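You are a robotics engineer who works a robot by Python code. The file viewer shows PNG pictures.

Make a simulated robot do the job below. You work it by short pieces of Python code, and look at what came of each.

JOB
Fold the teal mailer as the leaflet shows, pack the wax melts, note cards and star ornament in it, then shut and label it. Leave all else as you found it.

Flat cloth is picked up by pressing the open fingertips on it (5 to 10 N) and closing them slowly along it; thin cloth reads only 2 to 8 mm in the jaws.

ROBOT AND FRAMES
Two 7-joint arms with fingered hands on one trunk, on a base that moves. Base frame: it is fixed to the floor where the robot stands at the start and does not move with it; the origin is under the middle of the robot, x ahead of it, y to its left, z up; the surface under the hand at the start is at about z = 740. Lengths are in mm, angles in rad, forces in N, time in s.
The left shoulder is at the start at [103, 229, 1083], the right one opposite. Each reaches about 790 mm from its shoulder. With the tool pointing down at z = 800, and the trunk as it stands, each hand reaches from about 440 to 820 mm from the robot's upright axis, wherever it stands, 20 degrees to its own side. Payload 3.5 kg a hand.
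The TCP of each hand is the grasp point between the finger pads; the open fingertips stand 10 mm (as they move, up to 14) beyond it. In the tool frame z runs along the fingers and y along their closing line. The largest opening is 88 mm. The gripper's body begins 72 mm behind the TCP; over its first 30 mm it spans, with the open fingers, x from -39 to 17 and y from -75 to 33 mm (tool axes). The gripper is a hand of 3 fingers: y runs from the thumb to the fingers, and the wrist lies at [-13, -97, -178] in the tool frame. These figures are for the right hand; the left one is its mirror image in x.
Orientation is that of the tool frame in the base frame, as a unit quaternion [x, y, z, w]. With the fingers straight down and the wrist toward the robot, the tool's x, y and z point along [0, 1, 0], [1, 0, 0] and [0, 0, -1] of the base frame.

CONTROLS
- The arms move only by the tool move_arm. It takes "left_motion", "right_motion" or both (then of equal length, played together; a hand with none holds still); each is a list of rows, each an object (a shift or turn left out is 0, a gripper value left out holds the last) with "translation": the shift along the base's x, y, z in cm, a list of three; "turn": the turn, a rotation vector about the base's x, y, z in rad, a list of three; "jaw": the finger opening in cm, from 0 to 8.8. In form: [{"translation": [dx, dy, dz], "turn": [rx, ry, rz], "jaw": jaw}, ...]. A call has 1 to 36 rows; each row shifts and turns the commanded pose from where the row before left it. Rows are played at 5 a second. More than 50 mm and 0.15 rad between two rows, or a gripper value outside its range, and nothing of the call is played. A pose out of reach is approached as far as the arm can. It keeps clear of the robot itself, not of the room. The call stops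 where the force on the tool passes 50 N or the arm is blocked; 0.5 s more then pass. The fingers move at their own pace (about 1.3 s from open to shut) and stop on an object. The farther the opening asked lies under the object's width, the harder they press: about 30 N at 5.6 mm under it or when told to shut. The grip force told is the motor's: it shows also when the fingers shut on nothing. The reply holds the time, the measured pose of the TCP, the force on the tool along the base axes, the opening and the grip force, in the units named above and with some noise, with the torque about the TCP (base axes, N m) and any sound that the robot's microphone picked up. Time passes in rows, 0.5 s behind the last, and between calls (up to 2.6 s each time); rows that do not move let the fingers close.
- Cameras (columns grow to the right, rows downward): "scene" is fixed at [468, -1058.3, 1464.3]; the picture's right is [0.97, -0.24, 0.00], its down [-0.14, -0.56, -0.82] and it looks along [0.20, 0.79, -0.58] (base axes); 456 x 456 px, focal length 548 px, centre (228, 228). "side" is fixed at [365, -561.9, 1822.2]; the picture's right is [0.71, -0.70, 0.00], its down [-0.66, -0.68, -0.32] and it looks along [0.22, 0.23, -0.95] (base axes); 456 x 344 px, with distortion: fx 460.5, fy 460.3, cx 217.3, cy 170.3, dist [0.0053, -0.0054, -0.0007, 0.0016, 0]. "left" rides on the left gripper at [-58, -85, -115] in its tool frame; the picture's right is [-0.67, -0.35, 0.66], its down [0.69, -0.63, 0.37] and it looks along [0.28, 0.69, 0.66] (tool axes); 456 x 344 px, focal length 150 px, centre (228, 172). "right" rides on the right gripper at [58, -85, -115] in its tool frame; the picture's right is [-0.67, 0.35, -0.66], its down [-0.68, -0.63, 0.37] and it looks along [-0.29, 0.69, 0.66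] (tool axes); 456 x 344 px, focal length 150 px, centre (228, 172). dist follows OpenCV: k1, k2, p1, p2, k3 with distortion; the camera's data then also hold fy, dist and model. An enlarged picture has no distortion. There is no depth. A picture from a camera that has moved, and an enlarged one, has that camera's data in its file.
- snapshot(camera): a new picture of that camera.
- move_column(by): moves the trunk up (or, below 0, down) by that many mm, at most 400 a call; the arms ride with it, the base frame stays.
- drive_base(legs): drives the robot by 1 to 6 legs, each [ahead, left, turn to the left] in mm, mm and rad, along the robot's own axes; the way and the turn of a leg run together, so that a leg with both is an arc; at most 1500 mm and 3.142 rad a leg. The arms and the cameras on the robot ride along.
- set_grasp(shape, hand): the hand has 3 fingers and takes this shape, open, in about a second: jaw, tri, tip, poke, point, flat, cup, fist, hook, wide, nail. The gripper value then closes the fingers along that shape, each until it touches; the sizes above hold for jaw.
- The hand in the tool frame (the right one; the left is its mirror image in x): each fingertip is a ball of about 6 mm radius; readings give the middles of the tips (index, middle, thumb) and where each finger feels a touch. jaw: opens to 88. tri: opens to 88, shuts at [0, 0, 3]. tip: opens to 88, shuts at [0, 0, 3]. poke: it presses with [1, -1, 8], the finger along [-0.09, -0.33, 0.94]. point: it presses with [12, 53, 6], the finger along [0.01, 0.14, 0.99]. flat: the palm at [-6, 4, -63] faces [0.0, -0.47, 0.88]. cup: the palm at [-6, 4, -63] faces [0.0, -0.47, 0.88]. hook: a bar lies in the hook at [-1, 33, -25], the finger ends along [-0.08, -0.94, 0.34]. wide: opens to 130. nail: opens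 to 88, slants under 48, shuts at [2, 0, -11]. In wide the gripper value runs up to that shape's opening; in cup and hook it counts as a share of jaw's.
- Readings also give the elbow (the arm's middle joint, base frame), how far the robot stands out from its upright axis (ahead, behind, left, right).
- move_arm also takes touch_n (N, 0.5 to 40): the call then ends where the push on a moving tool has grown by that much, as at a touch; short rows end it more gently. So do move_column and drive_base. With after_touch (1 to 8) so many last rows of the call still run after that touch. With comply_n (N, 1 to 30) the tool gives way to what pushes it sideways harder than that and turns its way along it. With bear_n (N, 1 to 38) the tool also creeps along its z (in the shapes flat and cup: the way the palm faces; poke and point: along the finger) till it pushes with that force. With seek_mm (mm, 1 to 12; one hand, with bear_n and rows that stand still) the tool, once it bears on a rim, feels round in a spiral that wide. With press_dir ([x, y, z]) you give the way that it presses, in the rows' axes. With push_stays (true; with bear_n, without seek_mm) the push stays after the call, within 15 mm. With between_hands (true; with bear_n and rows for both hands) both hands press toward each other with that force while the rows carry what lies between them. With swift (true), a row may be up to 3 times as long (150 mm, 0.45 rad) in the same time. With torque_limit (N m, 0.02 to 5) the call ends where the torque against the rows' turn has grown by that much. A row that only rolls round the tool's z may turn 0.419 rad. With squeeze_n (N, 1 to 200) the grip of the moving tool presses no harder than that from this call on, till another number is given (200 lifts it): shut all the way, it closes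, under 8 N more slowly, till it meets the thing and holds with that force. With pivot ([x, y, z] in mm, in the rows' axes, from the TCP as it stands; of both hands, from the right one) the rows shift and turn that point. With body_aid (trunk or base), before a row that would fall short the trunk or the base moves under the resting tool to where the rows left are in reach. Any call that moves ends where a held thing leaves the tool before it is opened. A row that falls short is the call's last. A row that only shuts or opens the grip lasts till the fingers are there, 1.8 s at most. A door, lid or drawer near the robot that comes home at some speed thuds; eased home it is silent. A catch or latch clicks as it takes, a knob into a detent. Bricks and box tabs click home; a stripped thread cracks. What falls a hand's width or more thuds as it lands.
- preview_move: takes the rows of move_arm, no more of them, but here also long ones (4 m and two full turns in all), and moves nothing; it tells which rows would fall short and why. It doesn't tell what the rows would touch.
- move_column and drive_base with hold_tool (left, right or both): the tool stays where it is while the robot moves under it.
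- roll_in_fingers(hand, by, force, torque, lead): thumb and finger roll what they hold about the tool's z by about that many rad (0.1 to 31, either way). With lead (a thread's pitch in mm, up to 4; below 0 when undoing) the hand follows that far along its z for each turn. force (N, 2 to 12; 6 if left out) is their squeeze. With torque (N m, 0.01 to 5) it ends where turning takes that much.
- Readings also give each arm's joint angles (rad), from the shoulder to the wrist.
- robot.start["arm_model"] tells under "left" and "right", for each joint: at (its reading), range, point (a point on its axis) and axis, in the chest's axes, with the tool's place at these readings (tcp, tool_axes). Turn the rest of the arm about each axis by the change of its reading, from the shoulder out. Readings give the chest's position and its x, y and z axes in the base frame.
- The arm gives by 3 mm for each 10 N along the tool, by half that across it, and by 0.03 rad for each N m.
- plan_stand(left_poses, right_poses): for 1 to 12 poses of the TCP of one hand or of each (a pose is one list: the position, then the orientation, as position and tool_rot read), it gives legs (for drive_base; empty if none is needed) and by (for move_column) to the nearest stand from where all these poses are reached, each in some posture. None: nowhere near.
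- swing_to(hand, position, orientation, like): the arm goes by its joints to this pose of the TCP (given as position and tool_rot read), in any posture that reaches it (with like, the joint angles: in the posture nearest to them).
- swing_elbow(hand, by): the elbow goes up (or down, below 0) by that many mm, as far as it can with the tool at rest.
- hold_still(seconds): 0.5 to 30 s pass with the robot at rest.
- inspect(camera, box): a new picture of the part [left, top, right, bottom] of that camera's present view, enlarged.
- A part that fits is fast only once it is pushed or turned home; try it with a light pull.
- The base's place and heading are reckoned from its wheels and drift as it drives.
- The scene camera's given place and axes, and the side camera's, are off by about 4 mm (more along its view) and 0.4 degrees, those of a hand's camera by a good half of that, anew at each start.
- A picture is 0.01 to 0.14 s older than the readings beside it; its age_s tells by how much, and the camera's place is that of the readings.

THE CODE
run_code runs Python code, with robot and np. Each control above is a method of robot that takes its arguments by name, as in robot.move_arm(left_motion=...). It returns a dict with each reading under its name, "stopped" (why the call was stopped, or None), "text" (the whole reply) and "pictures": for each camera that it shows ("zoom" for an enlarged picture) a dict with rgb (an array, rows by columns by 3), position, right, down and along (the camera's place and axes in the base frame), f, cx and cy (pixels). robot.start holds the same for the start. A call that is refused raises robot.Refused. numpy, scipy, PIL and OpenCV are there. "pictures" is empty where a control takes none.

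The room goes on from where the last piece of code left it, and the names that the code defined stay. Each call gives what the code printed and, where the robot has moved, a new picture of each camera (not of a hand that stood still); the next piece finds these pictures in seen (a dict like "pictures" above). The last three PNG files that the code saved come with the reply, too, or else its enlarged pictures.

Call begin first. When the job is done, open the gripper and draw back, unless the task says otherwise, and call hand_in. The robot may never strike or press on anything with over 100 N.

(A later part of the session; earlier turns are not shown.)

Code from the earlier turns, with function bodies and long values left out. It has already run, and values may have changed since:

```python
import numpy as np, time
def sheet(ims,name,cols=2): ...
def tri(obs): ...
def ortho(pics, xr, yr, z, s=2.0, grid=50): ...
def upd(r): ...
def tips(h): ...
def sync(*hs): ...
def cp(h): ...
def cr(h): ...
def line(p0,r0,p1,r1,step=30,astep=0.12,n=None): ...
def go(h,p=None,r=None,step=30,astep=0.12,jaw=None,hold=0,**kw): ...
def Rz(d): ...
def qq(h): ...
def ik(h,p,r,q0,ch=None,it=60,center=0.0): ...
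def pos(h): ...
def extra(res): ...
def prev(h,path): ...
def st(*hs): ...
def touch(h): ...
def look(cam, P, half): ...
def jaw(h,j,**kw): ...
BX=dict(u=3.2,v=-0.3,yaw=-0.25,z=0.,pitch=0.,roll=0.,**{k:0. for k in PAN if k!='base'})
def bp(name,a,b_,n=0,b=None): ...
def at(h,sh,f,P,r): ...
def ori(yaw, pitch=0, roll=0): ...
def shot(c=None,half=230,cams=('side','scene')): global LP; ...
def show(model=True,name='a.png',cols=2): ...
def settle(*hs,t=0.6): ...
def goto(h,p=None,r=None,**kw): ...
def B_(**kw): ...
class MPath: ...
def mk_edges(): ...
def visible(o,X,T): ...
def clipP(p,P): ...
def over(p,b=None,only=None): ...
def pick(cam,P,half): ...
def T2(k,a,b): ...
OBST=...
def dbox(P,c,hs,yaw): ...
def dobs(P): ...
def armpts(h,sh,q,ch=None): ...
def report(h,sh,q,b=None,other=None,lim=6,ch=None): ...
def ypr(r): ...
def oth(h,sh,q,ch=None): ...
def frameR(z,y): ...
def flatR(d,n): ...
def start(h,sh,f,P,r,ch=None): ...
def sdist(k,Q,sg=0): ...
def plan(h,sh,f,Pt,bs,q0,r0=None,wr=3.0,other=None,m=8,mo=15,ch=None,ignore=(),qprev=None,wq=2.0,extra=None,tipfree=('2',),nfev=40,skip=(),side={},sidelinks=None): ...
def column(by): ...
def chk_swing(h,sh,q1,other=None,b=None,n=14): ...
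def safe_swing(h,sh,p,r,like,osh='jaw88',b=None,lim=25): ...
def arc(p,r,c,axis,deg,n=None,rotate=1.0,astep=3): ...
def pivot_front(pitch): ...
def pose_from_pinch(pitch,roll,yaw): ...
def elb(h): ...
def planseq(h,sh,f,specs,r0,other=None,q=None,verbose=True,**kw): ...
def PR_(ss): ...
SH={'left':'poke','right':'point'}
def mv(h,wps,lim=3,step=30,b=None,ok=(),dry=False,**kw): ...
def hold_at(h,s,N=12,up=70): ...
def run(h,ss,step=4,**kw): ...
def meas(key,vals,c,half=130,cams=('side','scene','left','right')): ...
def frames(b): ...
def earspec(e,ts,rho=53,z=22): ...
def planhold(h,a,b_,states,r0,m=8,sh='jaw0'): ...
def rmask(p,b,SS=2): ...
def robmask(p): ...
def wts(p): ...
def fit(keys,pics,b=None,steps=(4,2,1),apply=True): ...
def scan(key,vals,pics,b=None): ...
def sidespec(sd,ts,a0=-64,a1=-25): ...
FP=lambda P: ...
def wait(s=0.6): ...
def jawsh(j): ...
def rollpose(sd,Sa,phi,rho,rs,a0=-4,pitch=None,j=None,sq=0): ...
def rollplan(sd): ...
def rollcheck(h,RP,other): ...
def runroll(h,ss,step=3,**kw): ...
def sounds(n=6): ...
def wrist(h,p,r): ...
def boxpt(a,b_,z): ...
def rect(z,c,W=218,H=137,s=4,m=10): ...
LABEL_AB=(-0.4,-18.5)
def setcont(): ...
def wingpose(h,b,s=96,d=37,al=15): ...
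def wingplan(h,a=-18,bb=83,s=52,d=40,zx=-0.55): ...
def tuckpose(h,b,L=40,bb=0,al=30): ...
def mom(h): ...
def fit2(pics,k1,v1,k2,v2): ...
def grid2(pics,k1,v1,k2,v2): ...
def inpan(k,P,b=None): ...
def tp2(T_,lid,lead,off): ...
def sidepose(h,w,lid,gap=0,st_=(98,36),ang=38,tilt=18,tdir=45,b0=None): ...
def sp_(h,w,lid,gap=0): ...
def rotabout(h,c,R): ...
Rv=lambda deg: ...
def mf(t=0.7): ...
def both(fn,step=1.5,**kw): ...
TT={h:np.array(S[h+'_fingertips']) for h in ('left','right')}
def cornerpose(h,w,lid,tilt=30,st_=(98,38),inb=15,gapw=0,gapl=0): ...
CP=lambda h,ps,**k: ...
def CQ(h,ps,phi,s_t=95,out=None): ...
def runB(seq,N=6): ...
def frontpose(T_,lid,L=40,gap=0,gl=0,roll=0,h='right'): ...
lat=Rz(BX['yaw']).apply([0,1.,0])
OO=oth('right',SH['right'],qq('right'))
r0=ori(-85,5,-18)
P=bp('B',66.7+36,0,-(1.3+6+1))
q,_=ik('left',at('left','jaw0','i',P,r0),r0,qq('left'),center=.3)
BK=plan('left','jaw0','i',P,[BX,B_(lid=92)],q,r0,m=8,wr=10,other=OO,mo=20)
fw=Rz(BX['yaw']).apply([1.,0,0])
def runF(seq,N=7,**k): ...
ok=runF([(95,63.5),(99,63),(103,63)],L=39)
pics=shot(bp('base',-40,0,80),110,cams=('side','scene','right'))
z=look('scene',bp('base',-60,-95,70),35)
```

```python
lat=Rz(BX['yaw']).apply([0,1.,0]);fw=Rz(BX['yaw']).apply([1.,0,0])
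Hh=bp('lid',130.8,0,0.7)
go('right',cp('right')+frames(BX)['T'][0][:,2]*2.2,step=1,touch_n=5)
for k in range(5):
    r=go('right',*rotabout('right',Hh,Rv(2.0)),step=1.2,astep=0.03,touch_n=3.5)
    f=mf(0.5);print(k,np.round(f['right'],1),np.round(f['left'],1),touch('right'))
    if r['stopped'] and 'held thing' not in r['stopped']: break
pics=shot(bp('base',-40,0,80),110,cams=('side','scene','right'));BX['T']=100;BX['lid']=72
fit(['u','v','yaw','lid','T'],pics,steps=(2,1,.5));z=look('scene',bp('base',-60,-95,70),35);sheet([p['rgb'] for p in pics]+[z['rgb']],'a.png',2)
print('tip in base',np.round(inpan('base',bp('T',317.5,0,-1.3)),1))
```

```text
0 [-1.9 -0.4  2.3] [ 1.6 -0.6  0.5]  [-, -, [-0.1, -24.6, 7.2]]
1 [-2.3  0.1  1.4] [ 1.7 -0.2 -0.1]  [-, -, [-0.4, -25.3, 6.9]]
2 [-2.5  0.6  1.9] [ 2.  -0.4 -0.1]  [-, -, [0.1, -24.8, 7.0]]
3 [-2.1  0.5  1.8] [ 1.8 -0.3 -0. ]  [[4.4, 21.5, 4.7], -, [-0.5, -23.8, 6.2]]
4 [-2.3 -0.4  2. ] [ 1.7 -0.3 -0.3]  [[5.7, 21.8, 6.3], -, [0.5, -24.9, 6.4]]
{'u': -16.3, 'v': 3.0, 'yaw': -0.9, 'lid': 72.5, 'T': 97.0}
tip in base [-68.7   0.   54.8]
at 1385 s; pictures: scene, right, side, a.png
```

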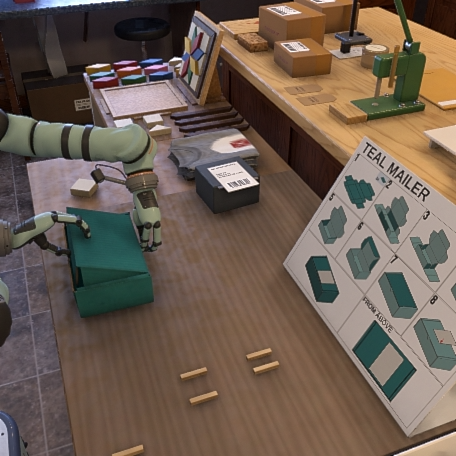

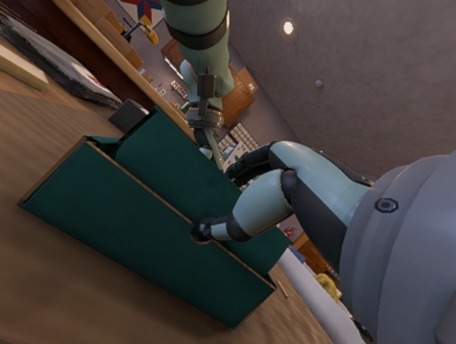

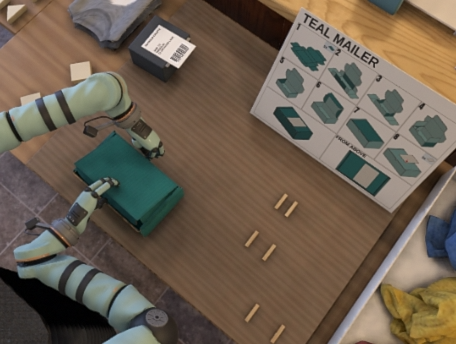

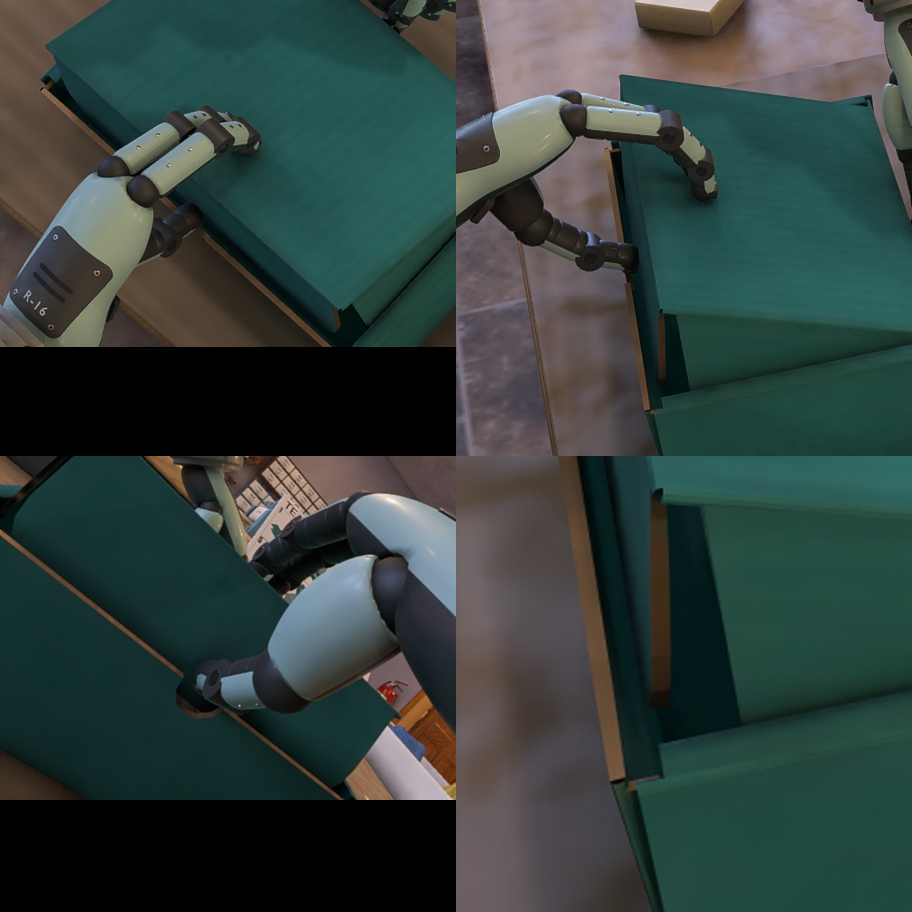

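```python
c=cp('right')+cr('right').apply(TT['right'][:2].mean(0))
tg=rotabout('right',c,Rv(-33));tg=(tg[0]+[0,0,-1.5],tg[1])
for it in range(3):
    r=go('right',*tg,step=1.5,astep=0.04,touch_n=6)
    if not r['stopped']: break
print(mf());st('right');print(np.round(inpan('lid',tips('right'))-[130.8,0,0],1).tolist())
for k in range(5):
    c=cp('right')+cr('right').apply(TT['right'][:2].mean(0));c2=Hh+Rv(3).apply(c-Hh)
    r=go('right',cp('right')+c2-c,step=1.2,touch_n=5)
    f=mf(0.5);print(k,np.round(f['right'],1),np.round(f['left'],1),np.round(tips('right')[0],1))
    if r['stopped'] and 'held thing' not in r['stopped']: break
sounds()
pics=shot(bp('base',-20,0,70),130,cams=('side','scene','right','left'));BX['T']=93;BX['lid']=86
fit(['u','v','yaw','lid'],pics,steps=(2,1,.5));show(False)
```

```text
{'left': array([-0.24,  0.19, -0.12]), 'right': array([ 1.15, -0.42,  1.89])}
R p [-70.2   5.  105.1] err [-1.8 -0.1  0.8] F [ 1.8 -0.4  2.3] gap 42.0 gf 0.1 q [ 1.03  0.41 -1.19  2.01  0.9  -2.24  2.29] touch  [-, [-9.0, 27.4, 10.4], -]
[[104.5, 5.8, -6.2], [104.4, -9.0, -5.7], [150.5, 1.6, 21.6]]
0 [1.9 0.7 2.5] [ 0.1 -0.2 -0.1] [-43.9   9.3 104. ]
1 [ 1.  -0.9  2.7] [-0.   0.2  0. ] [-47.1   9.9  96.9]
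2 [ 0.2 -0.7  2.5] [ 0.1 -0.2 -0.2] [-47.4  11.5  92.6]
3 [-0.  -0.5  2.3] [-0.1 -0.2 -0. ] [-48.   11.8  88.1]
4 [0.5 0.  2.5] [-0.2 -0.   0.4] [-48.8  10.7  83. ]
{'u': -16.8, 'v': 2.5, 'yaw': -2.4, 'lid': 88.5}
at 1398 s; pictures: scene, right, side, a.png
```

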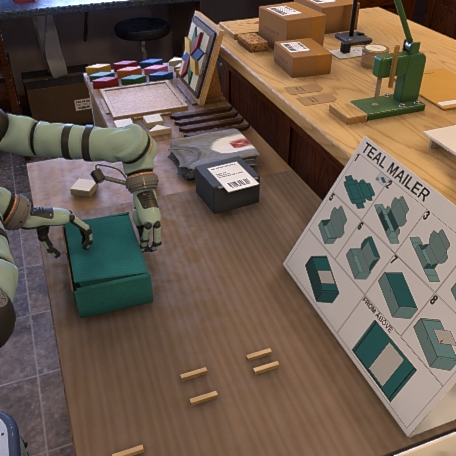

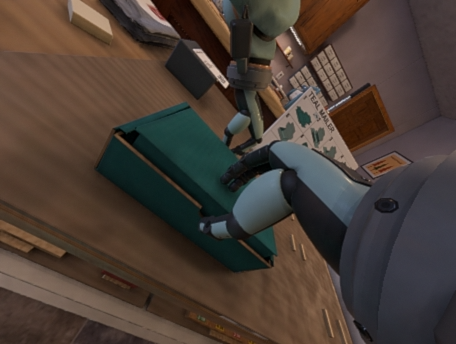

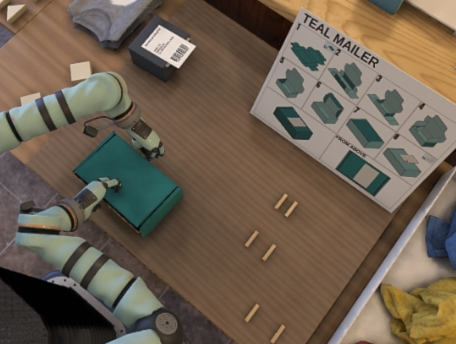

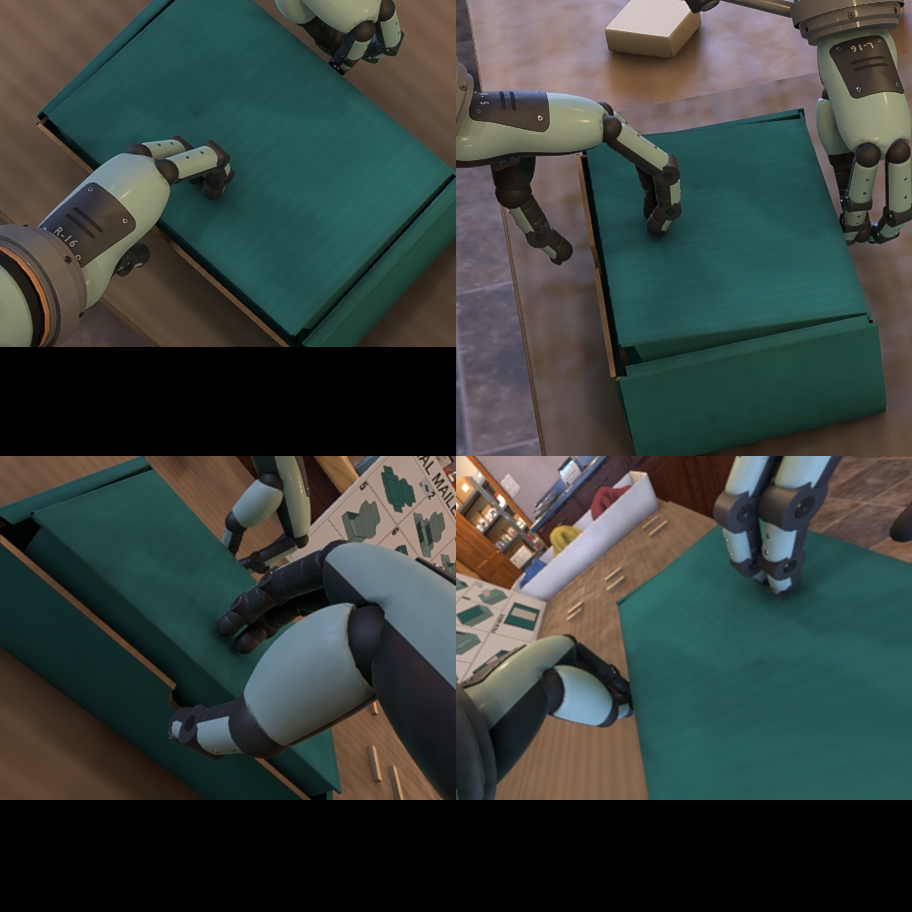

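```python
go('left',cp('left')+fw*6,step=2)
for k in range(12):
    r=go('right',cp('right')+[0,0,-1.6],step=0.8,allow=True)
    f=mf(0.5);print(k,np.round(f['right'],1),np.round(tips('right')[:2,2],1),extra(r))
    if f['right'][2]>7: break
sounds(30)
pics=shot(bp('base',-20,0,60),130,cams=('side','scene','right','left'));BX['T']=90;BX['lid']=92
fit(['u','v','yaw','lid'],pics,steps=(1,.5));show(False)
```

```text
0 [-0.2 -0.7  1.9] [81.  81.1] []
1 [-0.6 -0.2  1.7] [78.8 78.7] []
2 [-0.2  0.6  2. ] [78.3 77.9] []
3 [ 0.2 -0.3  0.6] [76.6 77.2] []
4 [-0.5  0.4  1.7] [73.8 74.6] []
5 [-0.4 -0.3  1.6] [71.2 72.3] []
6 [-0.3 -0.1  1.5] [71.1 72.1] []
7 [ 0.4 -0.3  2.1] [68.2 68.7] []
8 [ 0.8 -0.4  3.6] [69.4 69.8] []
9 [0.5 0.4 8.9] [68.  68.8] []
{'u': -15.8, 'v': 2.5, 'yaw': -2.4, 'lid': 95.5}
at 1411 s; pictures: scene, right, left, side, a.png
```

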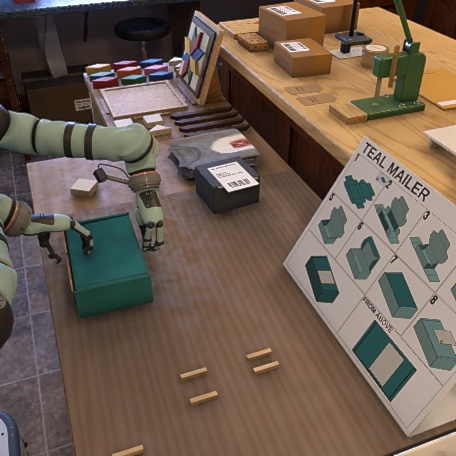

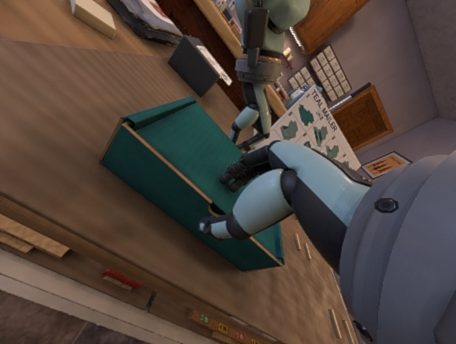

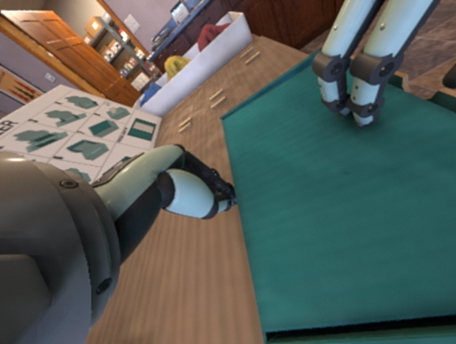

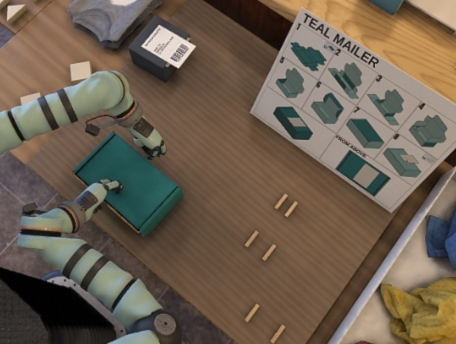

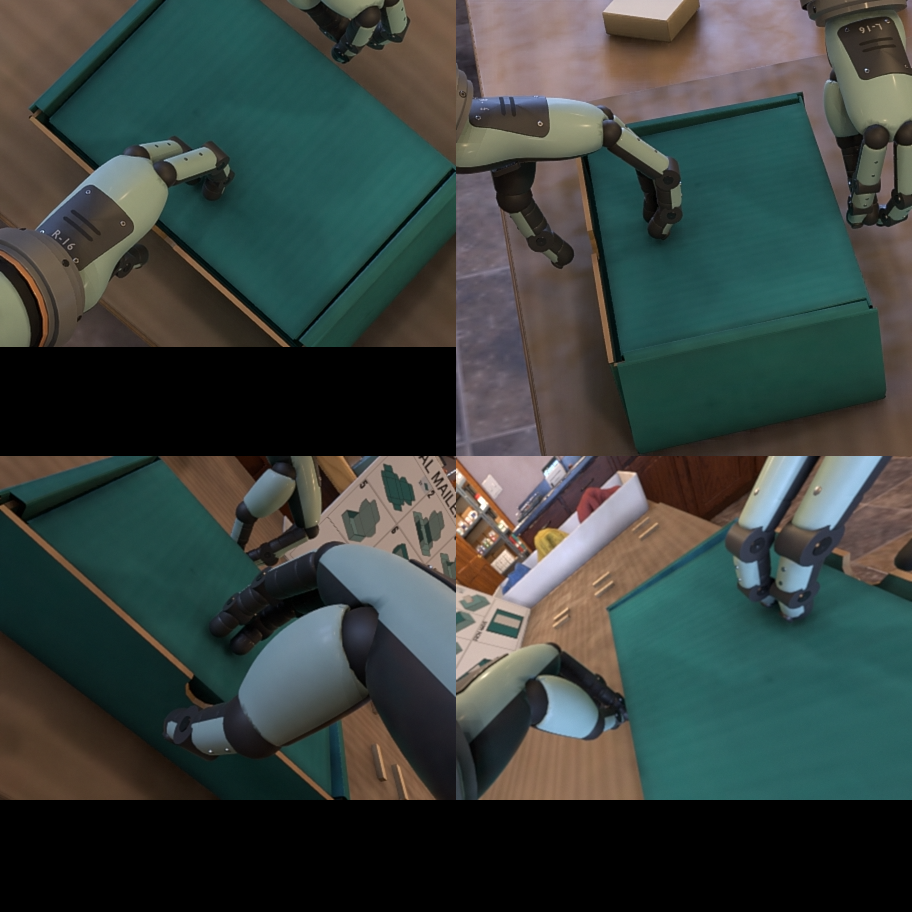

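```python
for k in range(6):
    r=go('right',cp('right')+[0,0,3],step=1,allow=True)
    f=mf(0.6);print(k,np.round(f['right'],1),np.round(tips('right')[:2,2],1),touch('right'))
go('right',cp('right')+[-5,0,25],step=5,allow=True)
wait(5)
pics=shot(bp('base',-20,0,60),130,cams=('side','scene','right','left'));BX['lid']=93
fit(['u','v','yaw','lid'],pics,steps=(1,.5));show(False)
```

```text
0 [ 0.8 -0.3  2.3] [68.7 68.4]  [-, [-5.9, 24.1, 8.5], -]
1 [-0.2 -0.1 -0.2] [71.3 71.8] None
2 [-0.  -0.1 -0.1] [74.7 75.2] None
3 [-0.2 -0.3 -0. ] [78.8 79.3] None
4 [ 0.  -0.8 -0.1] [81.2 81.7] None
5 [-0.3 -0.2 -0. ] [83.4 83.9] None
{'u': -16.8, 'v': 2.5, 'yaw': -2.4, 'lid': 93.5}
at 1427 s; pictures: scene, right, side, a.png
```

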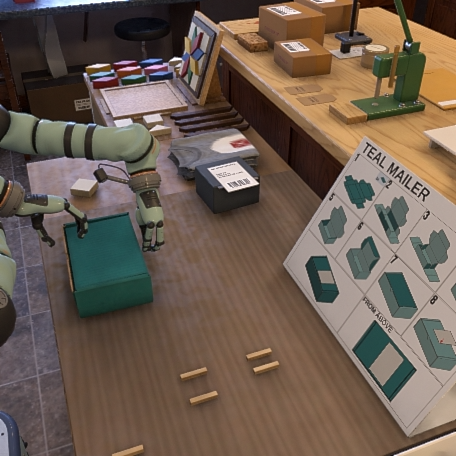

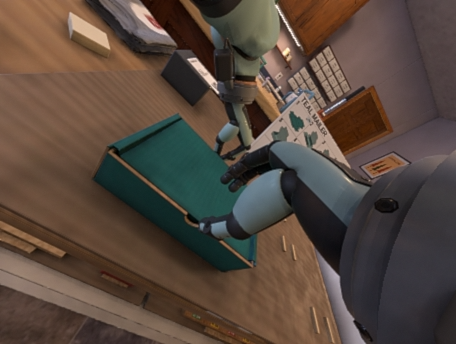

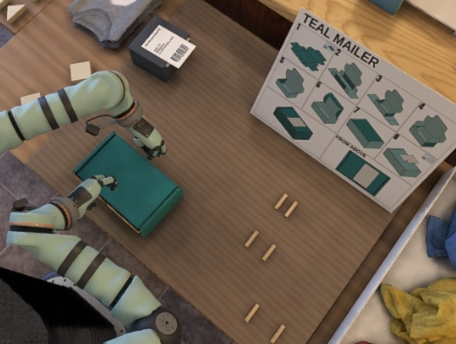

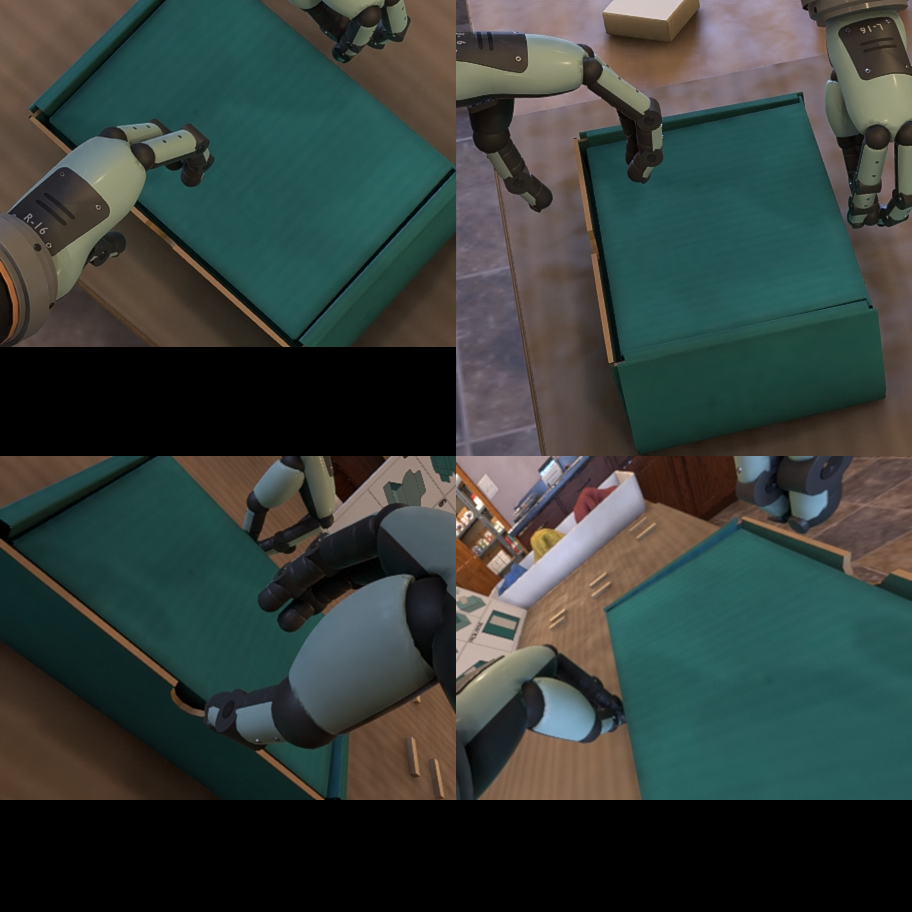

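```python
sync('left','right');BX['lid']=94.5;BX['T']=88;BX['wL']=BX['wR']=90
for k in ('c_cards','c_wax','c_star'): OBST.pop(k)
mv('right',[([-50,-120,160],ori(10,5,5)),([40,-300,140],ori(10,0))],lim=5)
go('left',cp('left')+fw*10,step=5)
mv('left',[cp('left')+[0,10,70],([90,110,150],ori(-35,15,0)),([150,110,140],ori(0,35,0))],lim=5)
column(-120);st();print(elb('left'),elb('right'))
jaw('left',30,squeeze_n=25);SH['left']=jawsh(30)
for pit in (45,55):
    p=np.array([286,105,78.]);r=ori(5,pit,0);q,e=ik('left',p,r,qq('left'),center=.3);print(pit,np.round(q,2),round(e,1),report('left',SH['left'],q,lim=15),prev('left',line(cp('left'),cr('left'),p,r)))
mv('left',[([215,100,100],ori(5,48,0))],lim=8)
LP={'l':look('left',[300,130,70],90),'s':look('side',[310,150,70],90),'c':look('scene',[310,150,60],90)};show(False)
```

```text
[] [-449.89    1.6   261.7 ]
L p [152.2 111.  141.4] err [0. 0. 0.] F [0.7 0.2 1. ] gap 0.1 gf 25.5 q [ 0.98  0.15 -0.16  1.93  0.25 -1.61  0.88] touch None
R p [  41.7 -298.4  142.5] err [0. 0. 0.] F [ 0.2  0.6 -0.3] gap 42.1 gf 0.0 q [ 1.24  1.6  -0.7   2.04  1.72 -1.34  1.07] touch None
[-199.09  236.34   26.  ] [-275.03 -508.69  297.5 ]
45 [ 1.21  0.33 -0.5   1.19 -0.19 -0.98  1.36] 0.0 {'printer': (13.5, 'm2'), 'label': (6.0, 'i2')} every row is in reach
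55 [ 1.15  0.3  -0.49  1.17 -0.57 -0.85  1.55] 0.0 {'B': (-11.0, 'fore'), 'lid': (-9.3, 'wrist'), 'eFL': (14.8, 'fore'), 'eBL': (-10.8, 'fore'), 'wL': (-7.8, 'fore'), 'SL': (-14.1, 'fore'), 'PL': (-14.4, 'fore'), 'IL': (-9.4, 'fore'), 'label': (8.7, 'i2')} every row is in reach
mv left {'table': (5.3, 'fore', 1, 9)} every row is in reach
Traceback (most recent call last):
  File "code183", line 10, in <module>
    mv('left',[([215,100,100],ori(5,48,0))],lim=8)
    ~~^^^^^^^^^^^^^^^^^^^^^^^^^^^^^^^^^^^^^^^^^^^^
  File "code65", line 15, in mv
    if bad or 'every row' not in pv: print('mv',h,bad,pv[:300]);raise Short('transit unsafe')
                                                                ^^^^^^^^^^^^^^^^^^^^^^^^^^^^^
Short: transit unsafe
at 1440 s; pictures: scene, right, left, side
```

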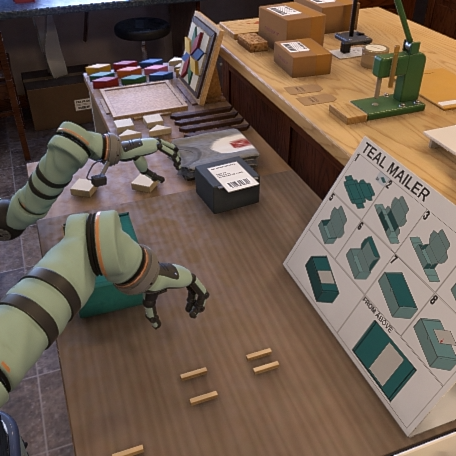

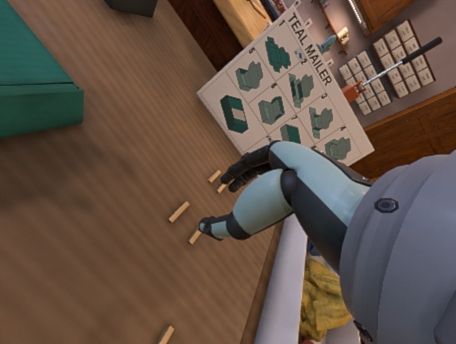

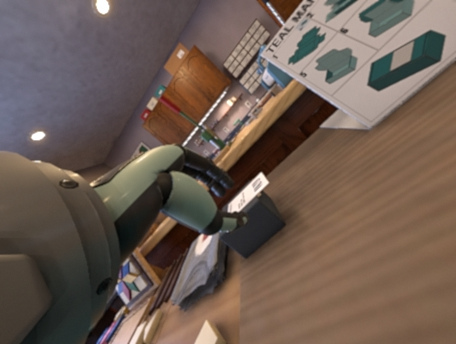

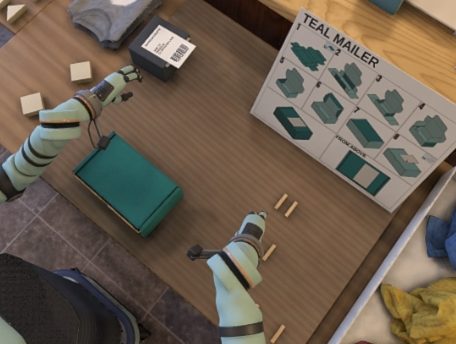

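```python
upd(robot.swing_elbow(hand='left',by=140));settle();st('left');print(elb('left'),report('left',SH['left'],qq('left'),lim=40))
mv('left',[([220,95,110],ori(0,42,0))],lim=8);print(elb('left'))
LP={'l':look('left',[300,130,70],80),'s':look('side',[310,150,70],85),'c':look('scene',[310,150,60],85),'r':look('right',[310,130,70],70)};show(False)
```

```text
L p [150.9 111.3 140.6] err [0. 0. 0.] F [ 0.4 -0.6 -0.7] gap 30.4 gf 0.0 q [ 1.3   0.82 -0.81  1.95  0.62 -1.65  1.69] touch None
[-143.37  381.53  160.2 ] {}
[-129.66  346.49  154.4 ]
at 1443 s; pictures: scene, left, side, a.png
```

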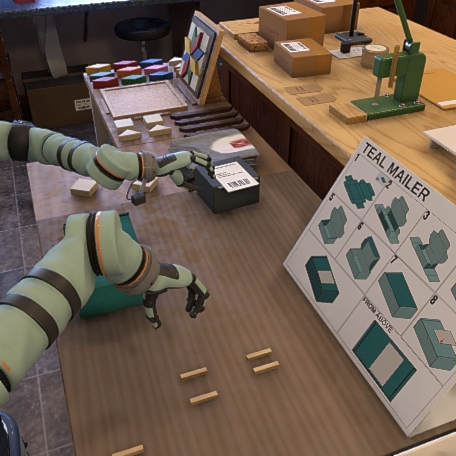

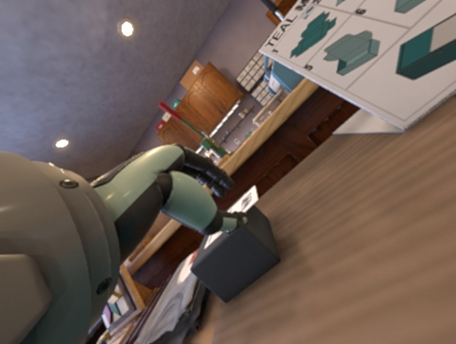

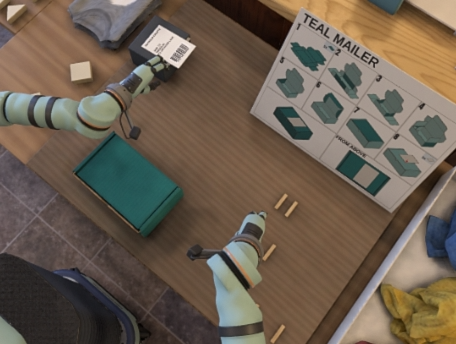

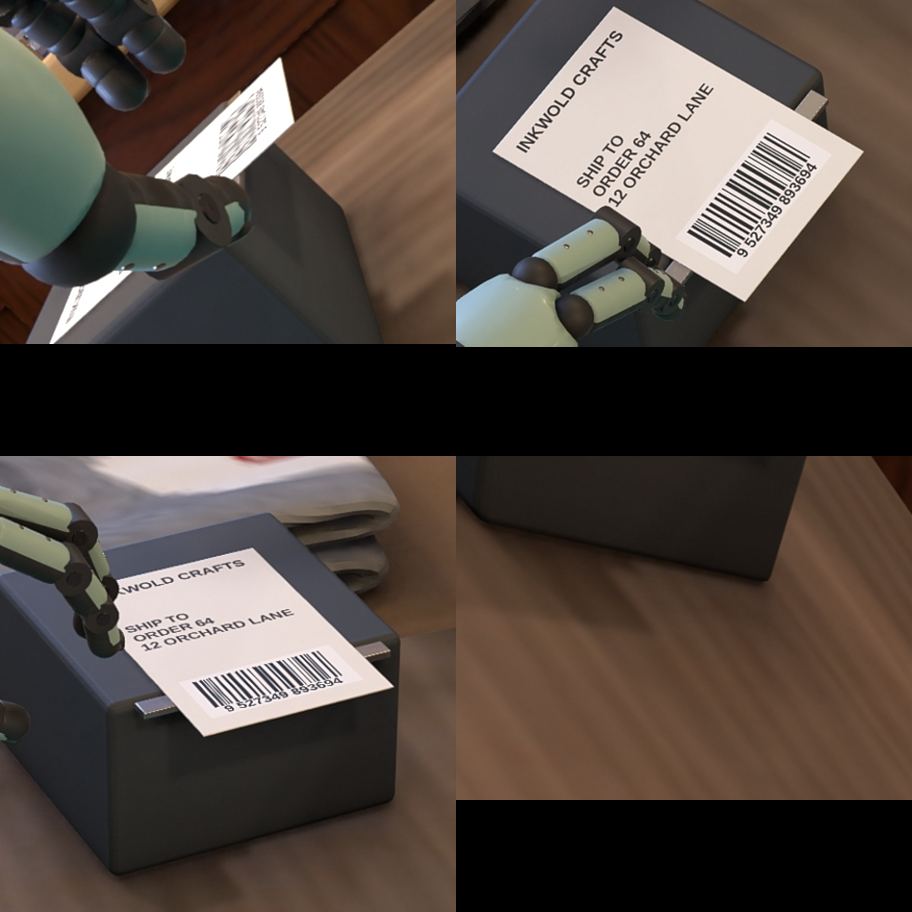

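```python
s_,c_,l_=LP['s'],LP['c'],LP['l']
for name,obs in {'near-free':[(s_,745-456,301),(c_,204,737-456),(l_,296,121)],'far-free':[(s_,864-456,152),(c_,394,687-456),(l_,281,57)],'far-back':[(s_,615-456,7),(c_,254,548-456)],'bar near':[(c_,142,714-456),(s_,678-456,282)],'bar far':[(c_,390,651-456),(s_,828-456,101)]}.items():
    print(name,*[np.round(x,1) for x in tri(obs)])
sheet([ortho([s_],(245,385),(70,230),77,s=3.5,grid=10),ortho([c_],(245,385),(70,230),77,s=3.5,grid=10)],'a.png',2)
```

```text
near-free [278.3  93.   75.2] [0.2 0.4 0.5]
far-free [354.4  99.5  75.6] [0.4 0.7 0.4]
far-back [344.5 212.1  77.8] [0.2 0.2]
bar near [266.3 117.3  75.3] [2.8 2.8]
bar far [363.  123.2  76.6] [0.2 0.2]
at 1443 s; pictures: a.png
```

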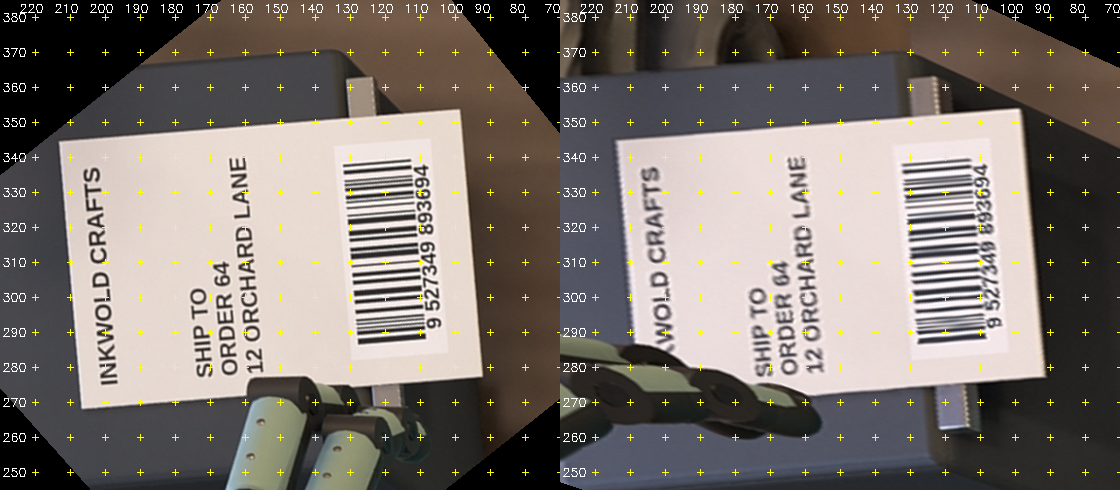

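```python
e1=Rz(5).apply([1.,0,0]);e2=Rz(5).apply([0,1.,0]);LC=np.array([277.8,92.5,75.8])
OBST['printer']=(tuple(LC+e1*38.5+e2*(32.5+55)+[0,0,-37.8]),(57,55,38),5)
OBST['bar']=(tuple(LC+e1*38+e2*28.5+[0,0,-2]),(50.5,4,2),5)
OBST.pop('label',None)
PP=LC+e1*12+e2*10
upd(robot.swing_elbow(hand='left',by=50));settle();print(elb('left'))
for yaw in (8,18):
  for pit in (45,50,55):
    r=ori(yaw,pit,0);p=PP-r.apply([0,0,3]);q,e=ik('left',p,r,qq('left'),center=.1);print(yaw,pit,np.round(q,2),round(e,1),report('left',jawsh(16),q,lim=20))
    r2=Rz(-97.4)*r;P2=boxpt(LABEL_AB[0]-57.2+10,LABEL_AB[1]+38.1-12,64+17);q2,e=ik('left',P2-r2.apply([0,0,3]),r2,q,center=.1);print('     place',np.round(q2,2),round(e,1),report('left',jawsh(1),q2,lim=12))
```

```text
[-119.26  353.63  209.3 ]
8 45 [ 1.54  0.59 -1.23  1.18  0.19 -1.22  1.99] 0.0 {'printer': (10.2, 'm2'), 'bar': (4.8, 'm2')}
     place [ 1.1   1.08 -0.95  2.02 -0.75  0.52  1.66] 0.0 {'lid': (8.1, 't2')}
8 50 [ 1.5   0.57 -1.22  1.18  0.05 -1.24  2.06] 0.0 {'B': (7.3, 'wrist'), 'lid': (7.1, 'wrist'), 'eBL': (11.3, 'wrist'), 'wL': (9.4, 'wrist'), 'SL': (9.3, 'wrist'), 'PL': (9.5, 'wrist'), 'IL': (10.1, 'wrist'), 'printer': (10.7, 'm2'), 'bar': (5.5, 'm2')}
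     place [ 0.86  0.91 -0.65  1.99 -1.06  0.71  1.76] 0.0 {'lid': (7.7, 't2')}
8 55 [ 1.47  0.55 -1.21  1.16 -0.09 -1.25  2.14] 0.0 {'B': (-8.8, 'wrist'), 'lid': (-8.9, 'wrist'), 'eBL': (-4.0, 'wrist'), 'wL': (-6.0, 'wrist'), 'SL': (-5.6, 'wrist'), 'PL': (-5.4, 'wrist'), 'IL': (-4.9, 'wrist'), 'printer': (11.1, 'm2'), 'bar': (6.1, 'm2')}
     place [ 2.09  0.99 -2.35  1.98 -1.59 -1.16  3.  ] 149.2 {}
18 45 [ 1.56  0.47 -1.2   1.06  0.25 -1.43  2.06] 0.0 {'printer': (9.0, 'm2'), 'bar': (4.1, 'm2')}
     place [ 1.12  1.16 -1.04  2.16 -0.73  0.19  1.84] 0.0 {'lid': (8.2, 't2')}
18 50 [ 1.53  0.45 -1.2   1.05  0.13 -1.44  2.12] 0.0 {'B': (11.3, 'wrist'), 'lid': (11.1, 'wrist'), 'eBL': (18.0, 'fore'), 'wL': (14.5, 'fore'), 'SL': (15.5, 'fore'), 'PL': (13.5, 'fore'), 'IL': (14.0, 'fore'), 'printer': (9.7, 'm2'), 'bar': (4.9, 'm2')}
     place [ 0.82  0.97 -0.69  2.12 -1.19  0.41  2.04] 0.0 {'lid': (7.7, 't2')}
18 55 [ 1.5   0.43 -1.2   1.03  0.   -1.45  2.18] 0.0 {'B': (-4.3, 'fore'), 'lid': (-5.0, 'fore'), 'eBL': (3.0, 'fore'), 'wL': (-1.4, 'fore'), 'SL': (0.5, 'fore'), 'PL': (-2.1, 'fore'), 'IL': (-1.6, 'fore'), 'printer': (10.3, 'm2'), 'bar': (5.7, 'm2')}
     place [ 1.82  1.15 -2.03  2.11 -1.58 -0.84  3.  ] 77.3 {'lid': (6.4, 't2')}
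at 1444 s; pictures: scene, side
```

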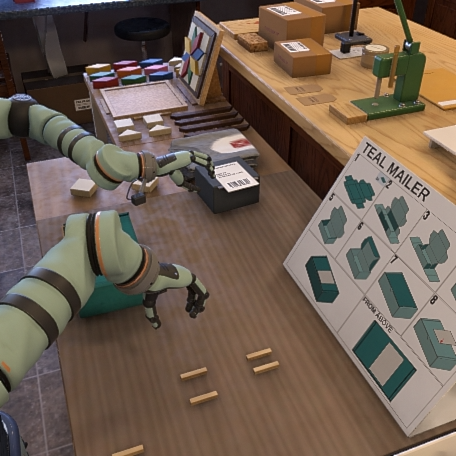

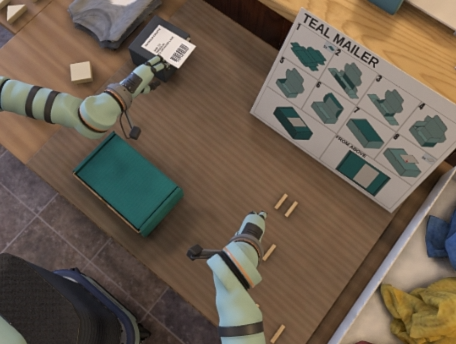

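```python
rL=ori(18,48,0);hd=Rz(18).apply([1.,0,0]);pL=PP-rL.apply([0,0,3])
jaw('left',18);SH['left']=jawsh(18)
mv('left',[(pL-hd*50+[0,0,22],rL)],lim=8,step=12)
mv('left',[(pL-hd*32+[0,0,6],rL)],lim=2,step=6)
goto('left',pL-hd*30+[0,0,3],rL);st('left');print(np.round(tips('left'),1),elb('left'),report('left',SH['left'],qq('left'),lim=15))
LP={'l':look('left',[280,105,76],45),'s':look('side',[275,110,76],60),'c':look('scene',[275,110,70],60),'c2':look('scene',[80,80,80],130)};show(False)
```

```text
L p [258.   94.5  82.5] err [-0.2  1.   1.7] F [ 0.8  0.  -0.1] gap 19.2 gf 0.0 q [ 1.52  0.52 -1.21  1.26  0.26 -1.61  2.14] touch None
[[271.1  92.9  91.7]
 [266.7 106.7  92.6]
 [249.3  91.3  69.1]] [-104.36  280.69  171.5 ] {'B': (13.1, 'wrist'), 'lid': (12.5, 'wrist'), 'bar': (13.5, 'm2')}
at 1450 s; pictures: scene, left, side, a.png
```

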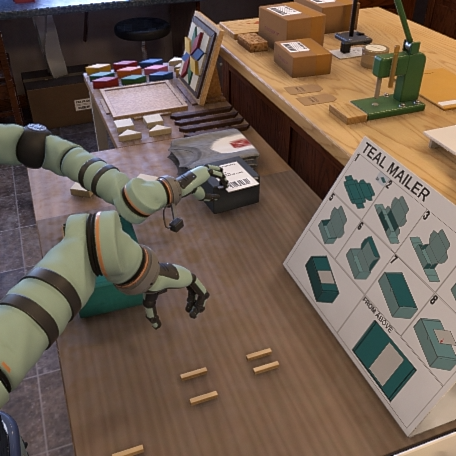

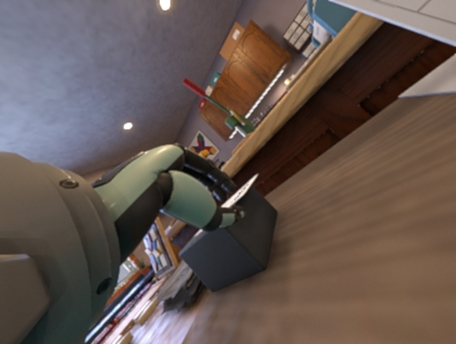

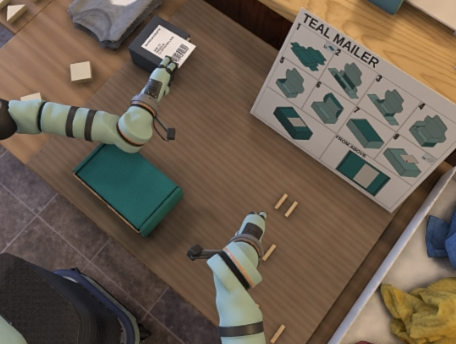

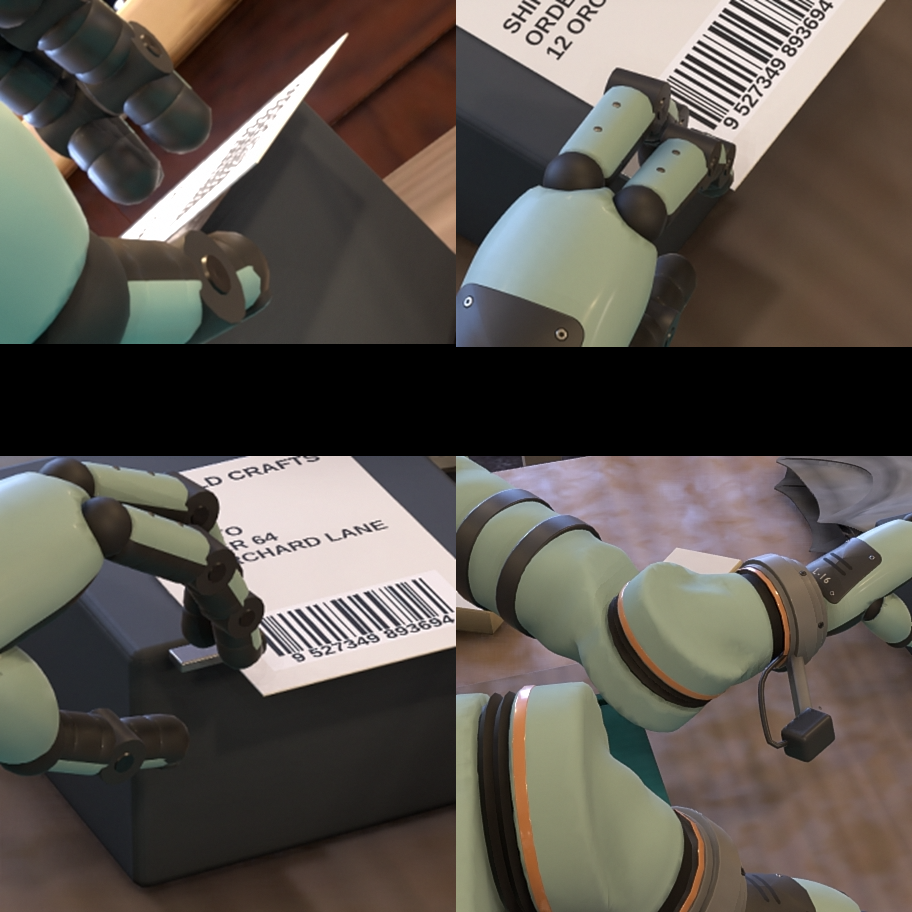

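```python
go('left',pL-hd*22+[0,0,-1.5],rL,step=2,touch_n=3)
go('left',pL+[0,0,-1.5],rL,step=2,touch_n=3);wait()
settle('left');d=pL-pos('left');print(d)
if np.linalg.norm(d)>1: go('left',pL,rL,step=1)
wait();st('left');print(np.round(tips('left'),1),PP)
LP={'l':look('left',[285,105,76],40),'s':look('side',[290,115,76],50),'c':look('scene',[285,110,74],45)};show(False)
```

```text
[0.09 0.67 1.21]
L p [286.4 102.5  78.8] err [-0.3 -0.3  1. ] F [ 0.3  0.4 -0.5] gap 19.2 gf 0.0 q [ 1.57  0.49 -1.26  1.09  0.23 -1.46  2.15] touch None
[[299.5 101.   88.1]
 [295.  114.7  88.8]
 [277.8  99.   65.4]] [288.88 103.51  75.8 ]
at 1456 s; pictures: scene, left, side, a.png
```

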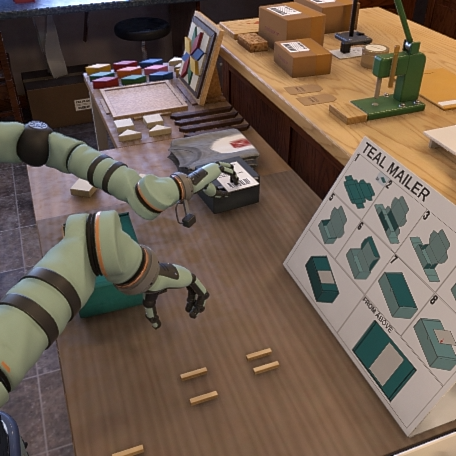

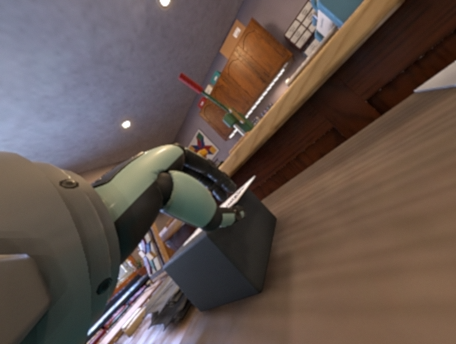

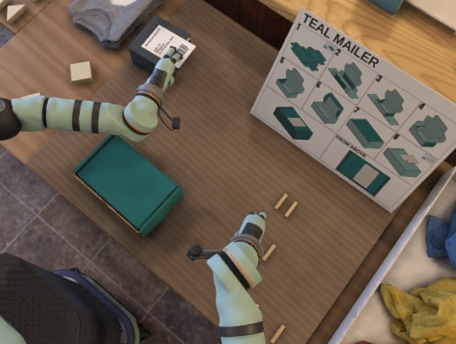

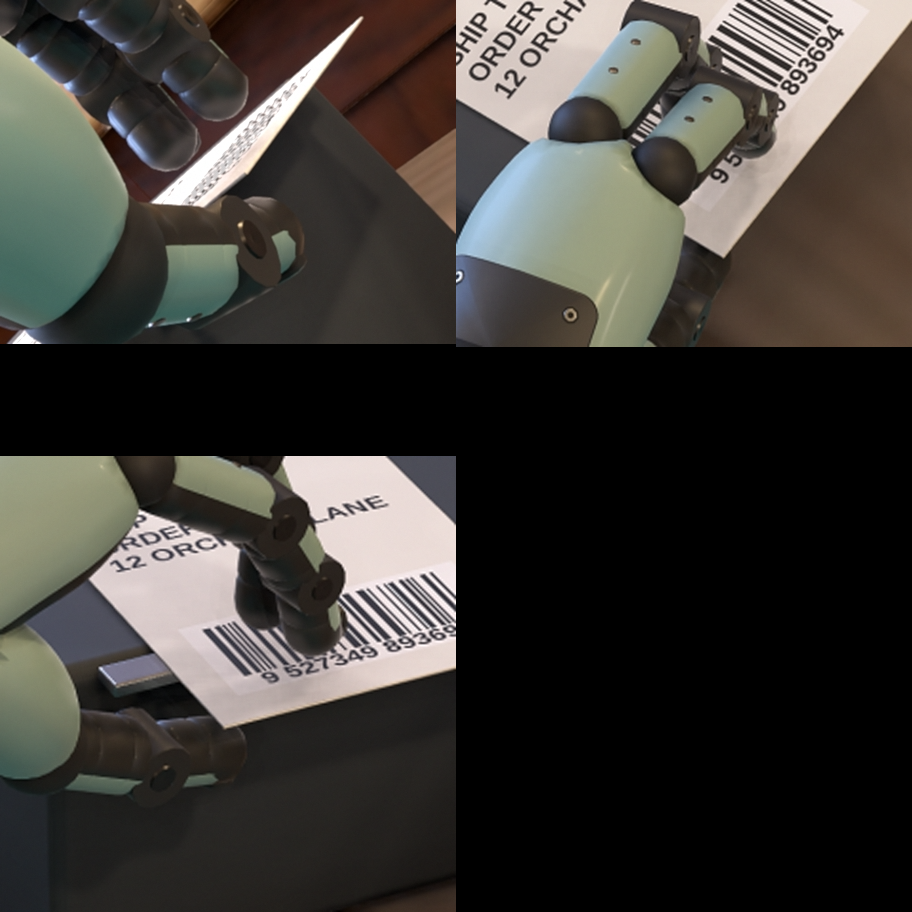

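```python
go('left',cp('left')+hd*3.5+[0,0,-1.3],step=1)
jaw('left',8,squeeze_n=6);wait(.5);print(np.round(tips('left'),1))
jaw('left',0,squeeze_n=6);wait(1.2);SH['left']=jawsh(1);st('left');print(np.round(tips('left'),1))
LP={'l':look('left',[290,105,76],50),'s':look('side',[310,150,76],80),'c':look('scene',[310,140,74],70)};show(False)
```

```text
[[297.3 101.4  81.4]
 [295.  115.5  81.7]
 [285.8 102.   70.6]]
L p [290.1 104.5  77.7] err [-0.   0.6  1.2] F [-0.5 -0.4  1.5] gap 9.7 gf 5.9 q [ 1.57  0.48 -1.26  1.06  0.23 -1.44  2.14] touch  [[-5.0, 4.4, 5.2], [13.0, 6.5, 9.6], [-0.8, -7.8, -8.0]]
[[297.4 101.3  81.6]
 [295.1 115.5  81.9]
 [285.9 102.   70.8]]
at 1461 s; pictures: scene, left, side, a.png
```

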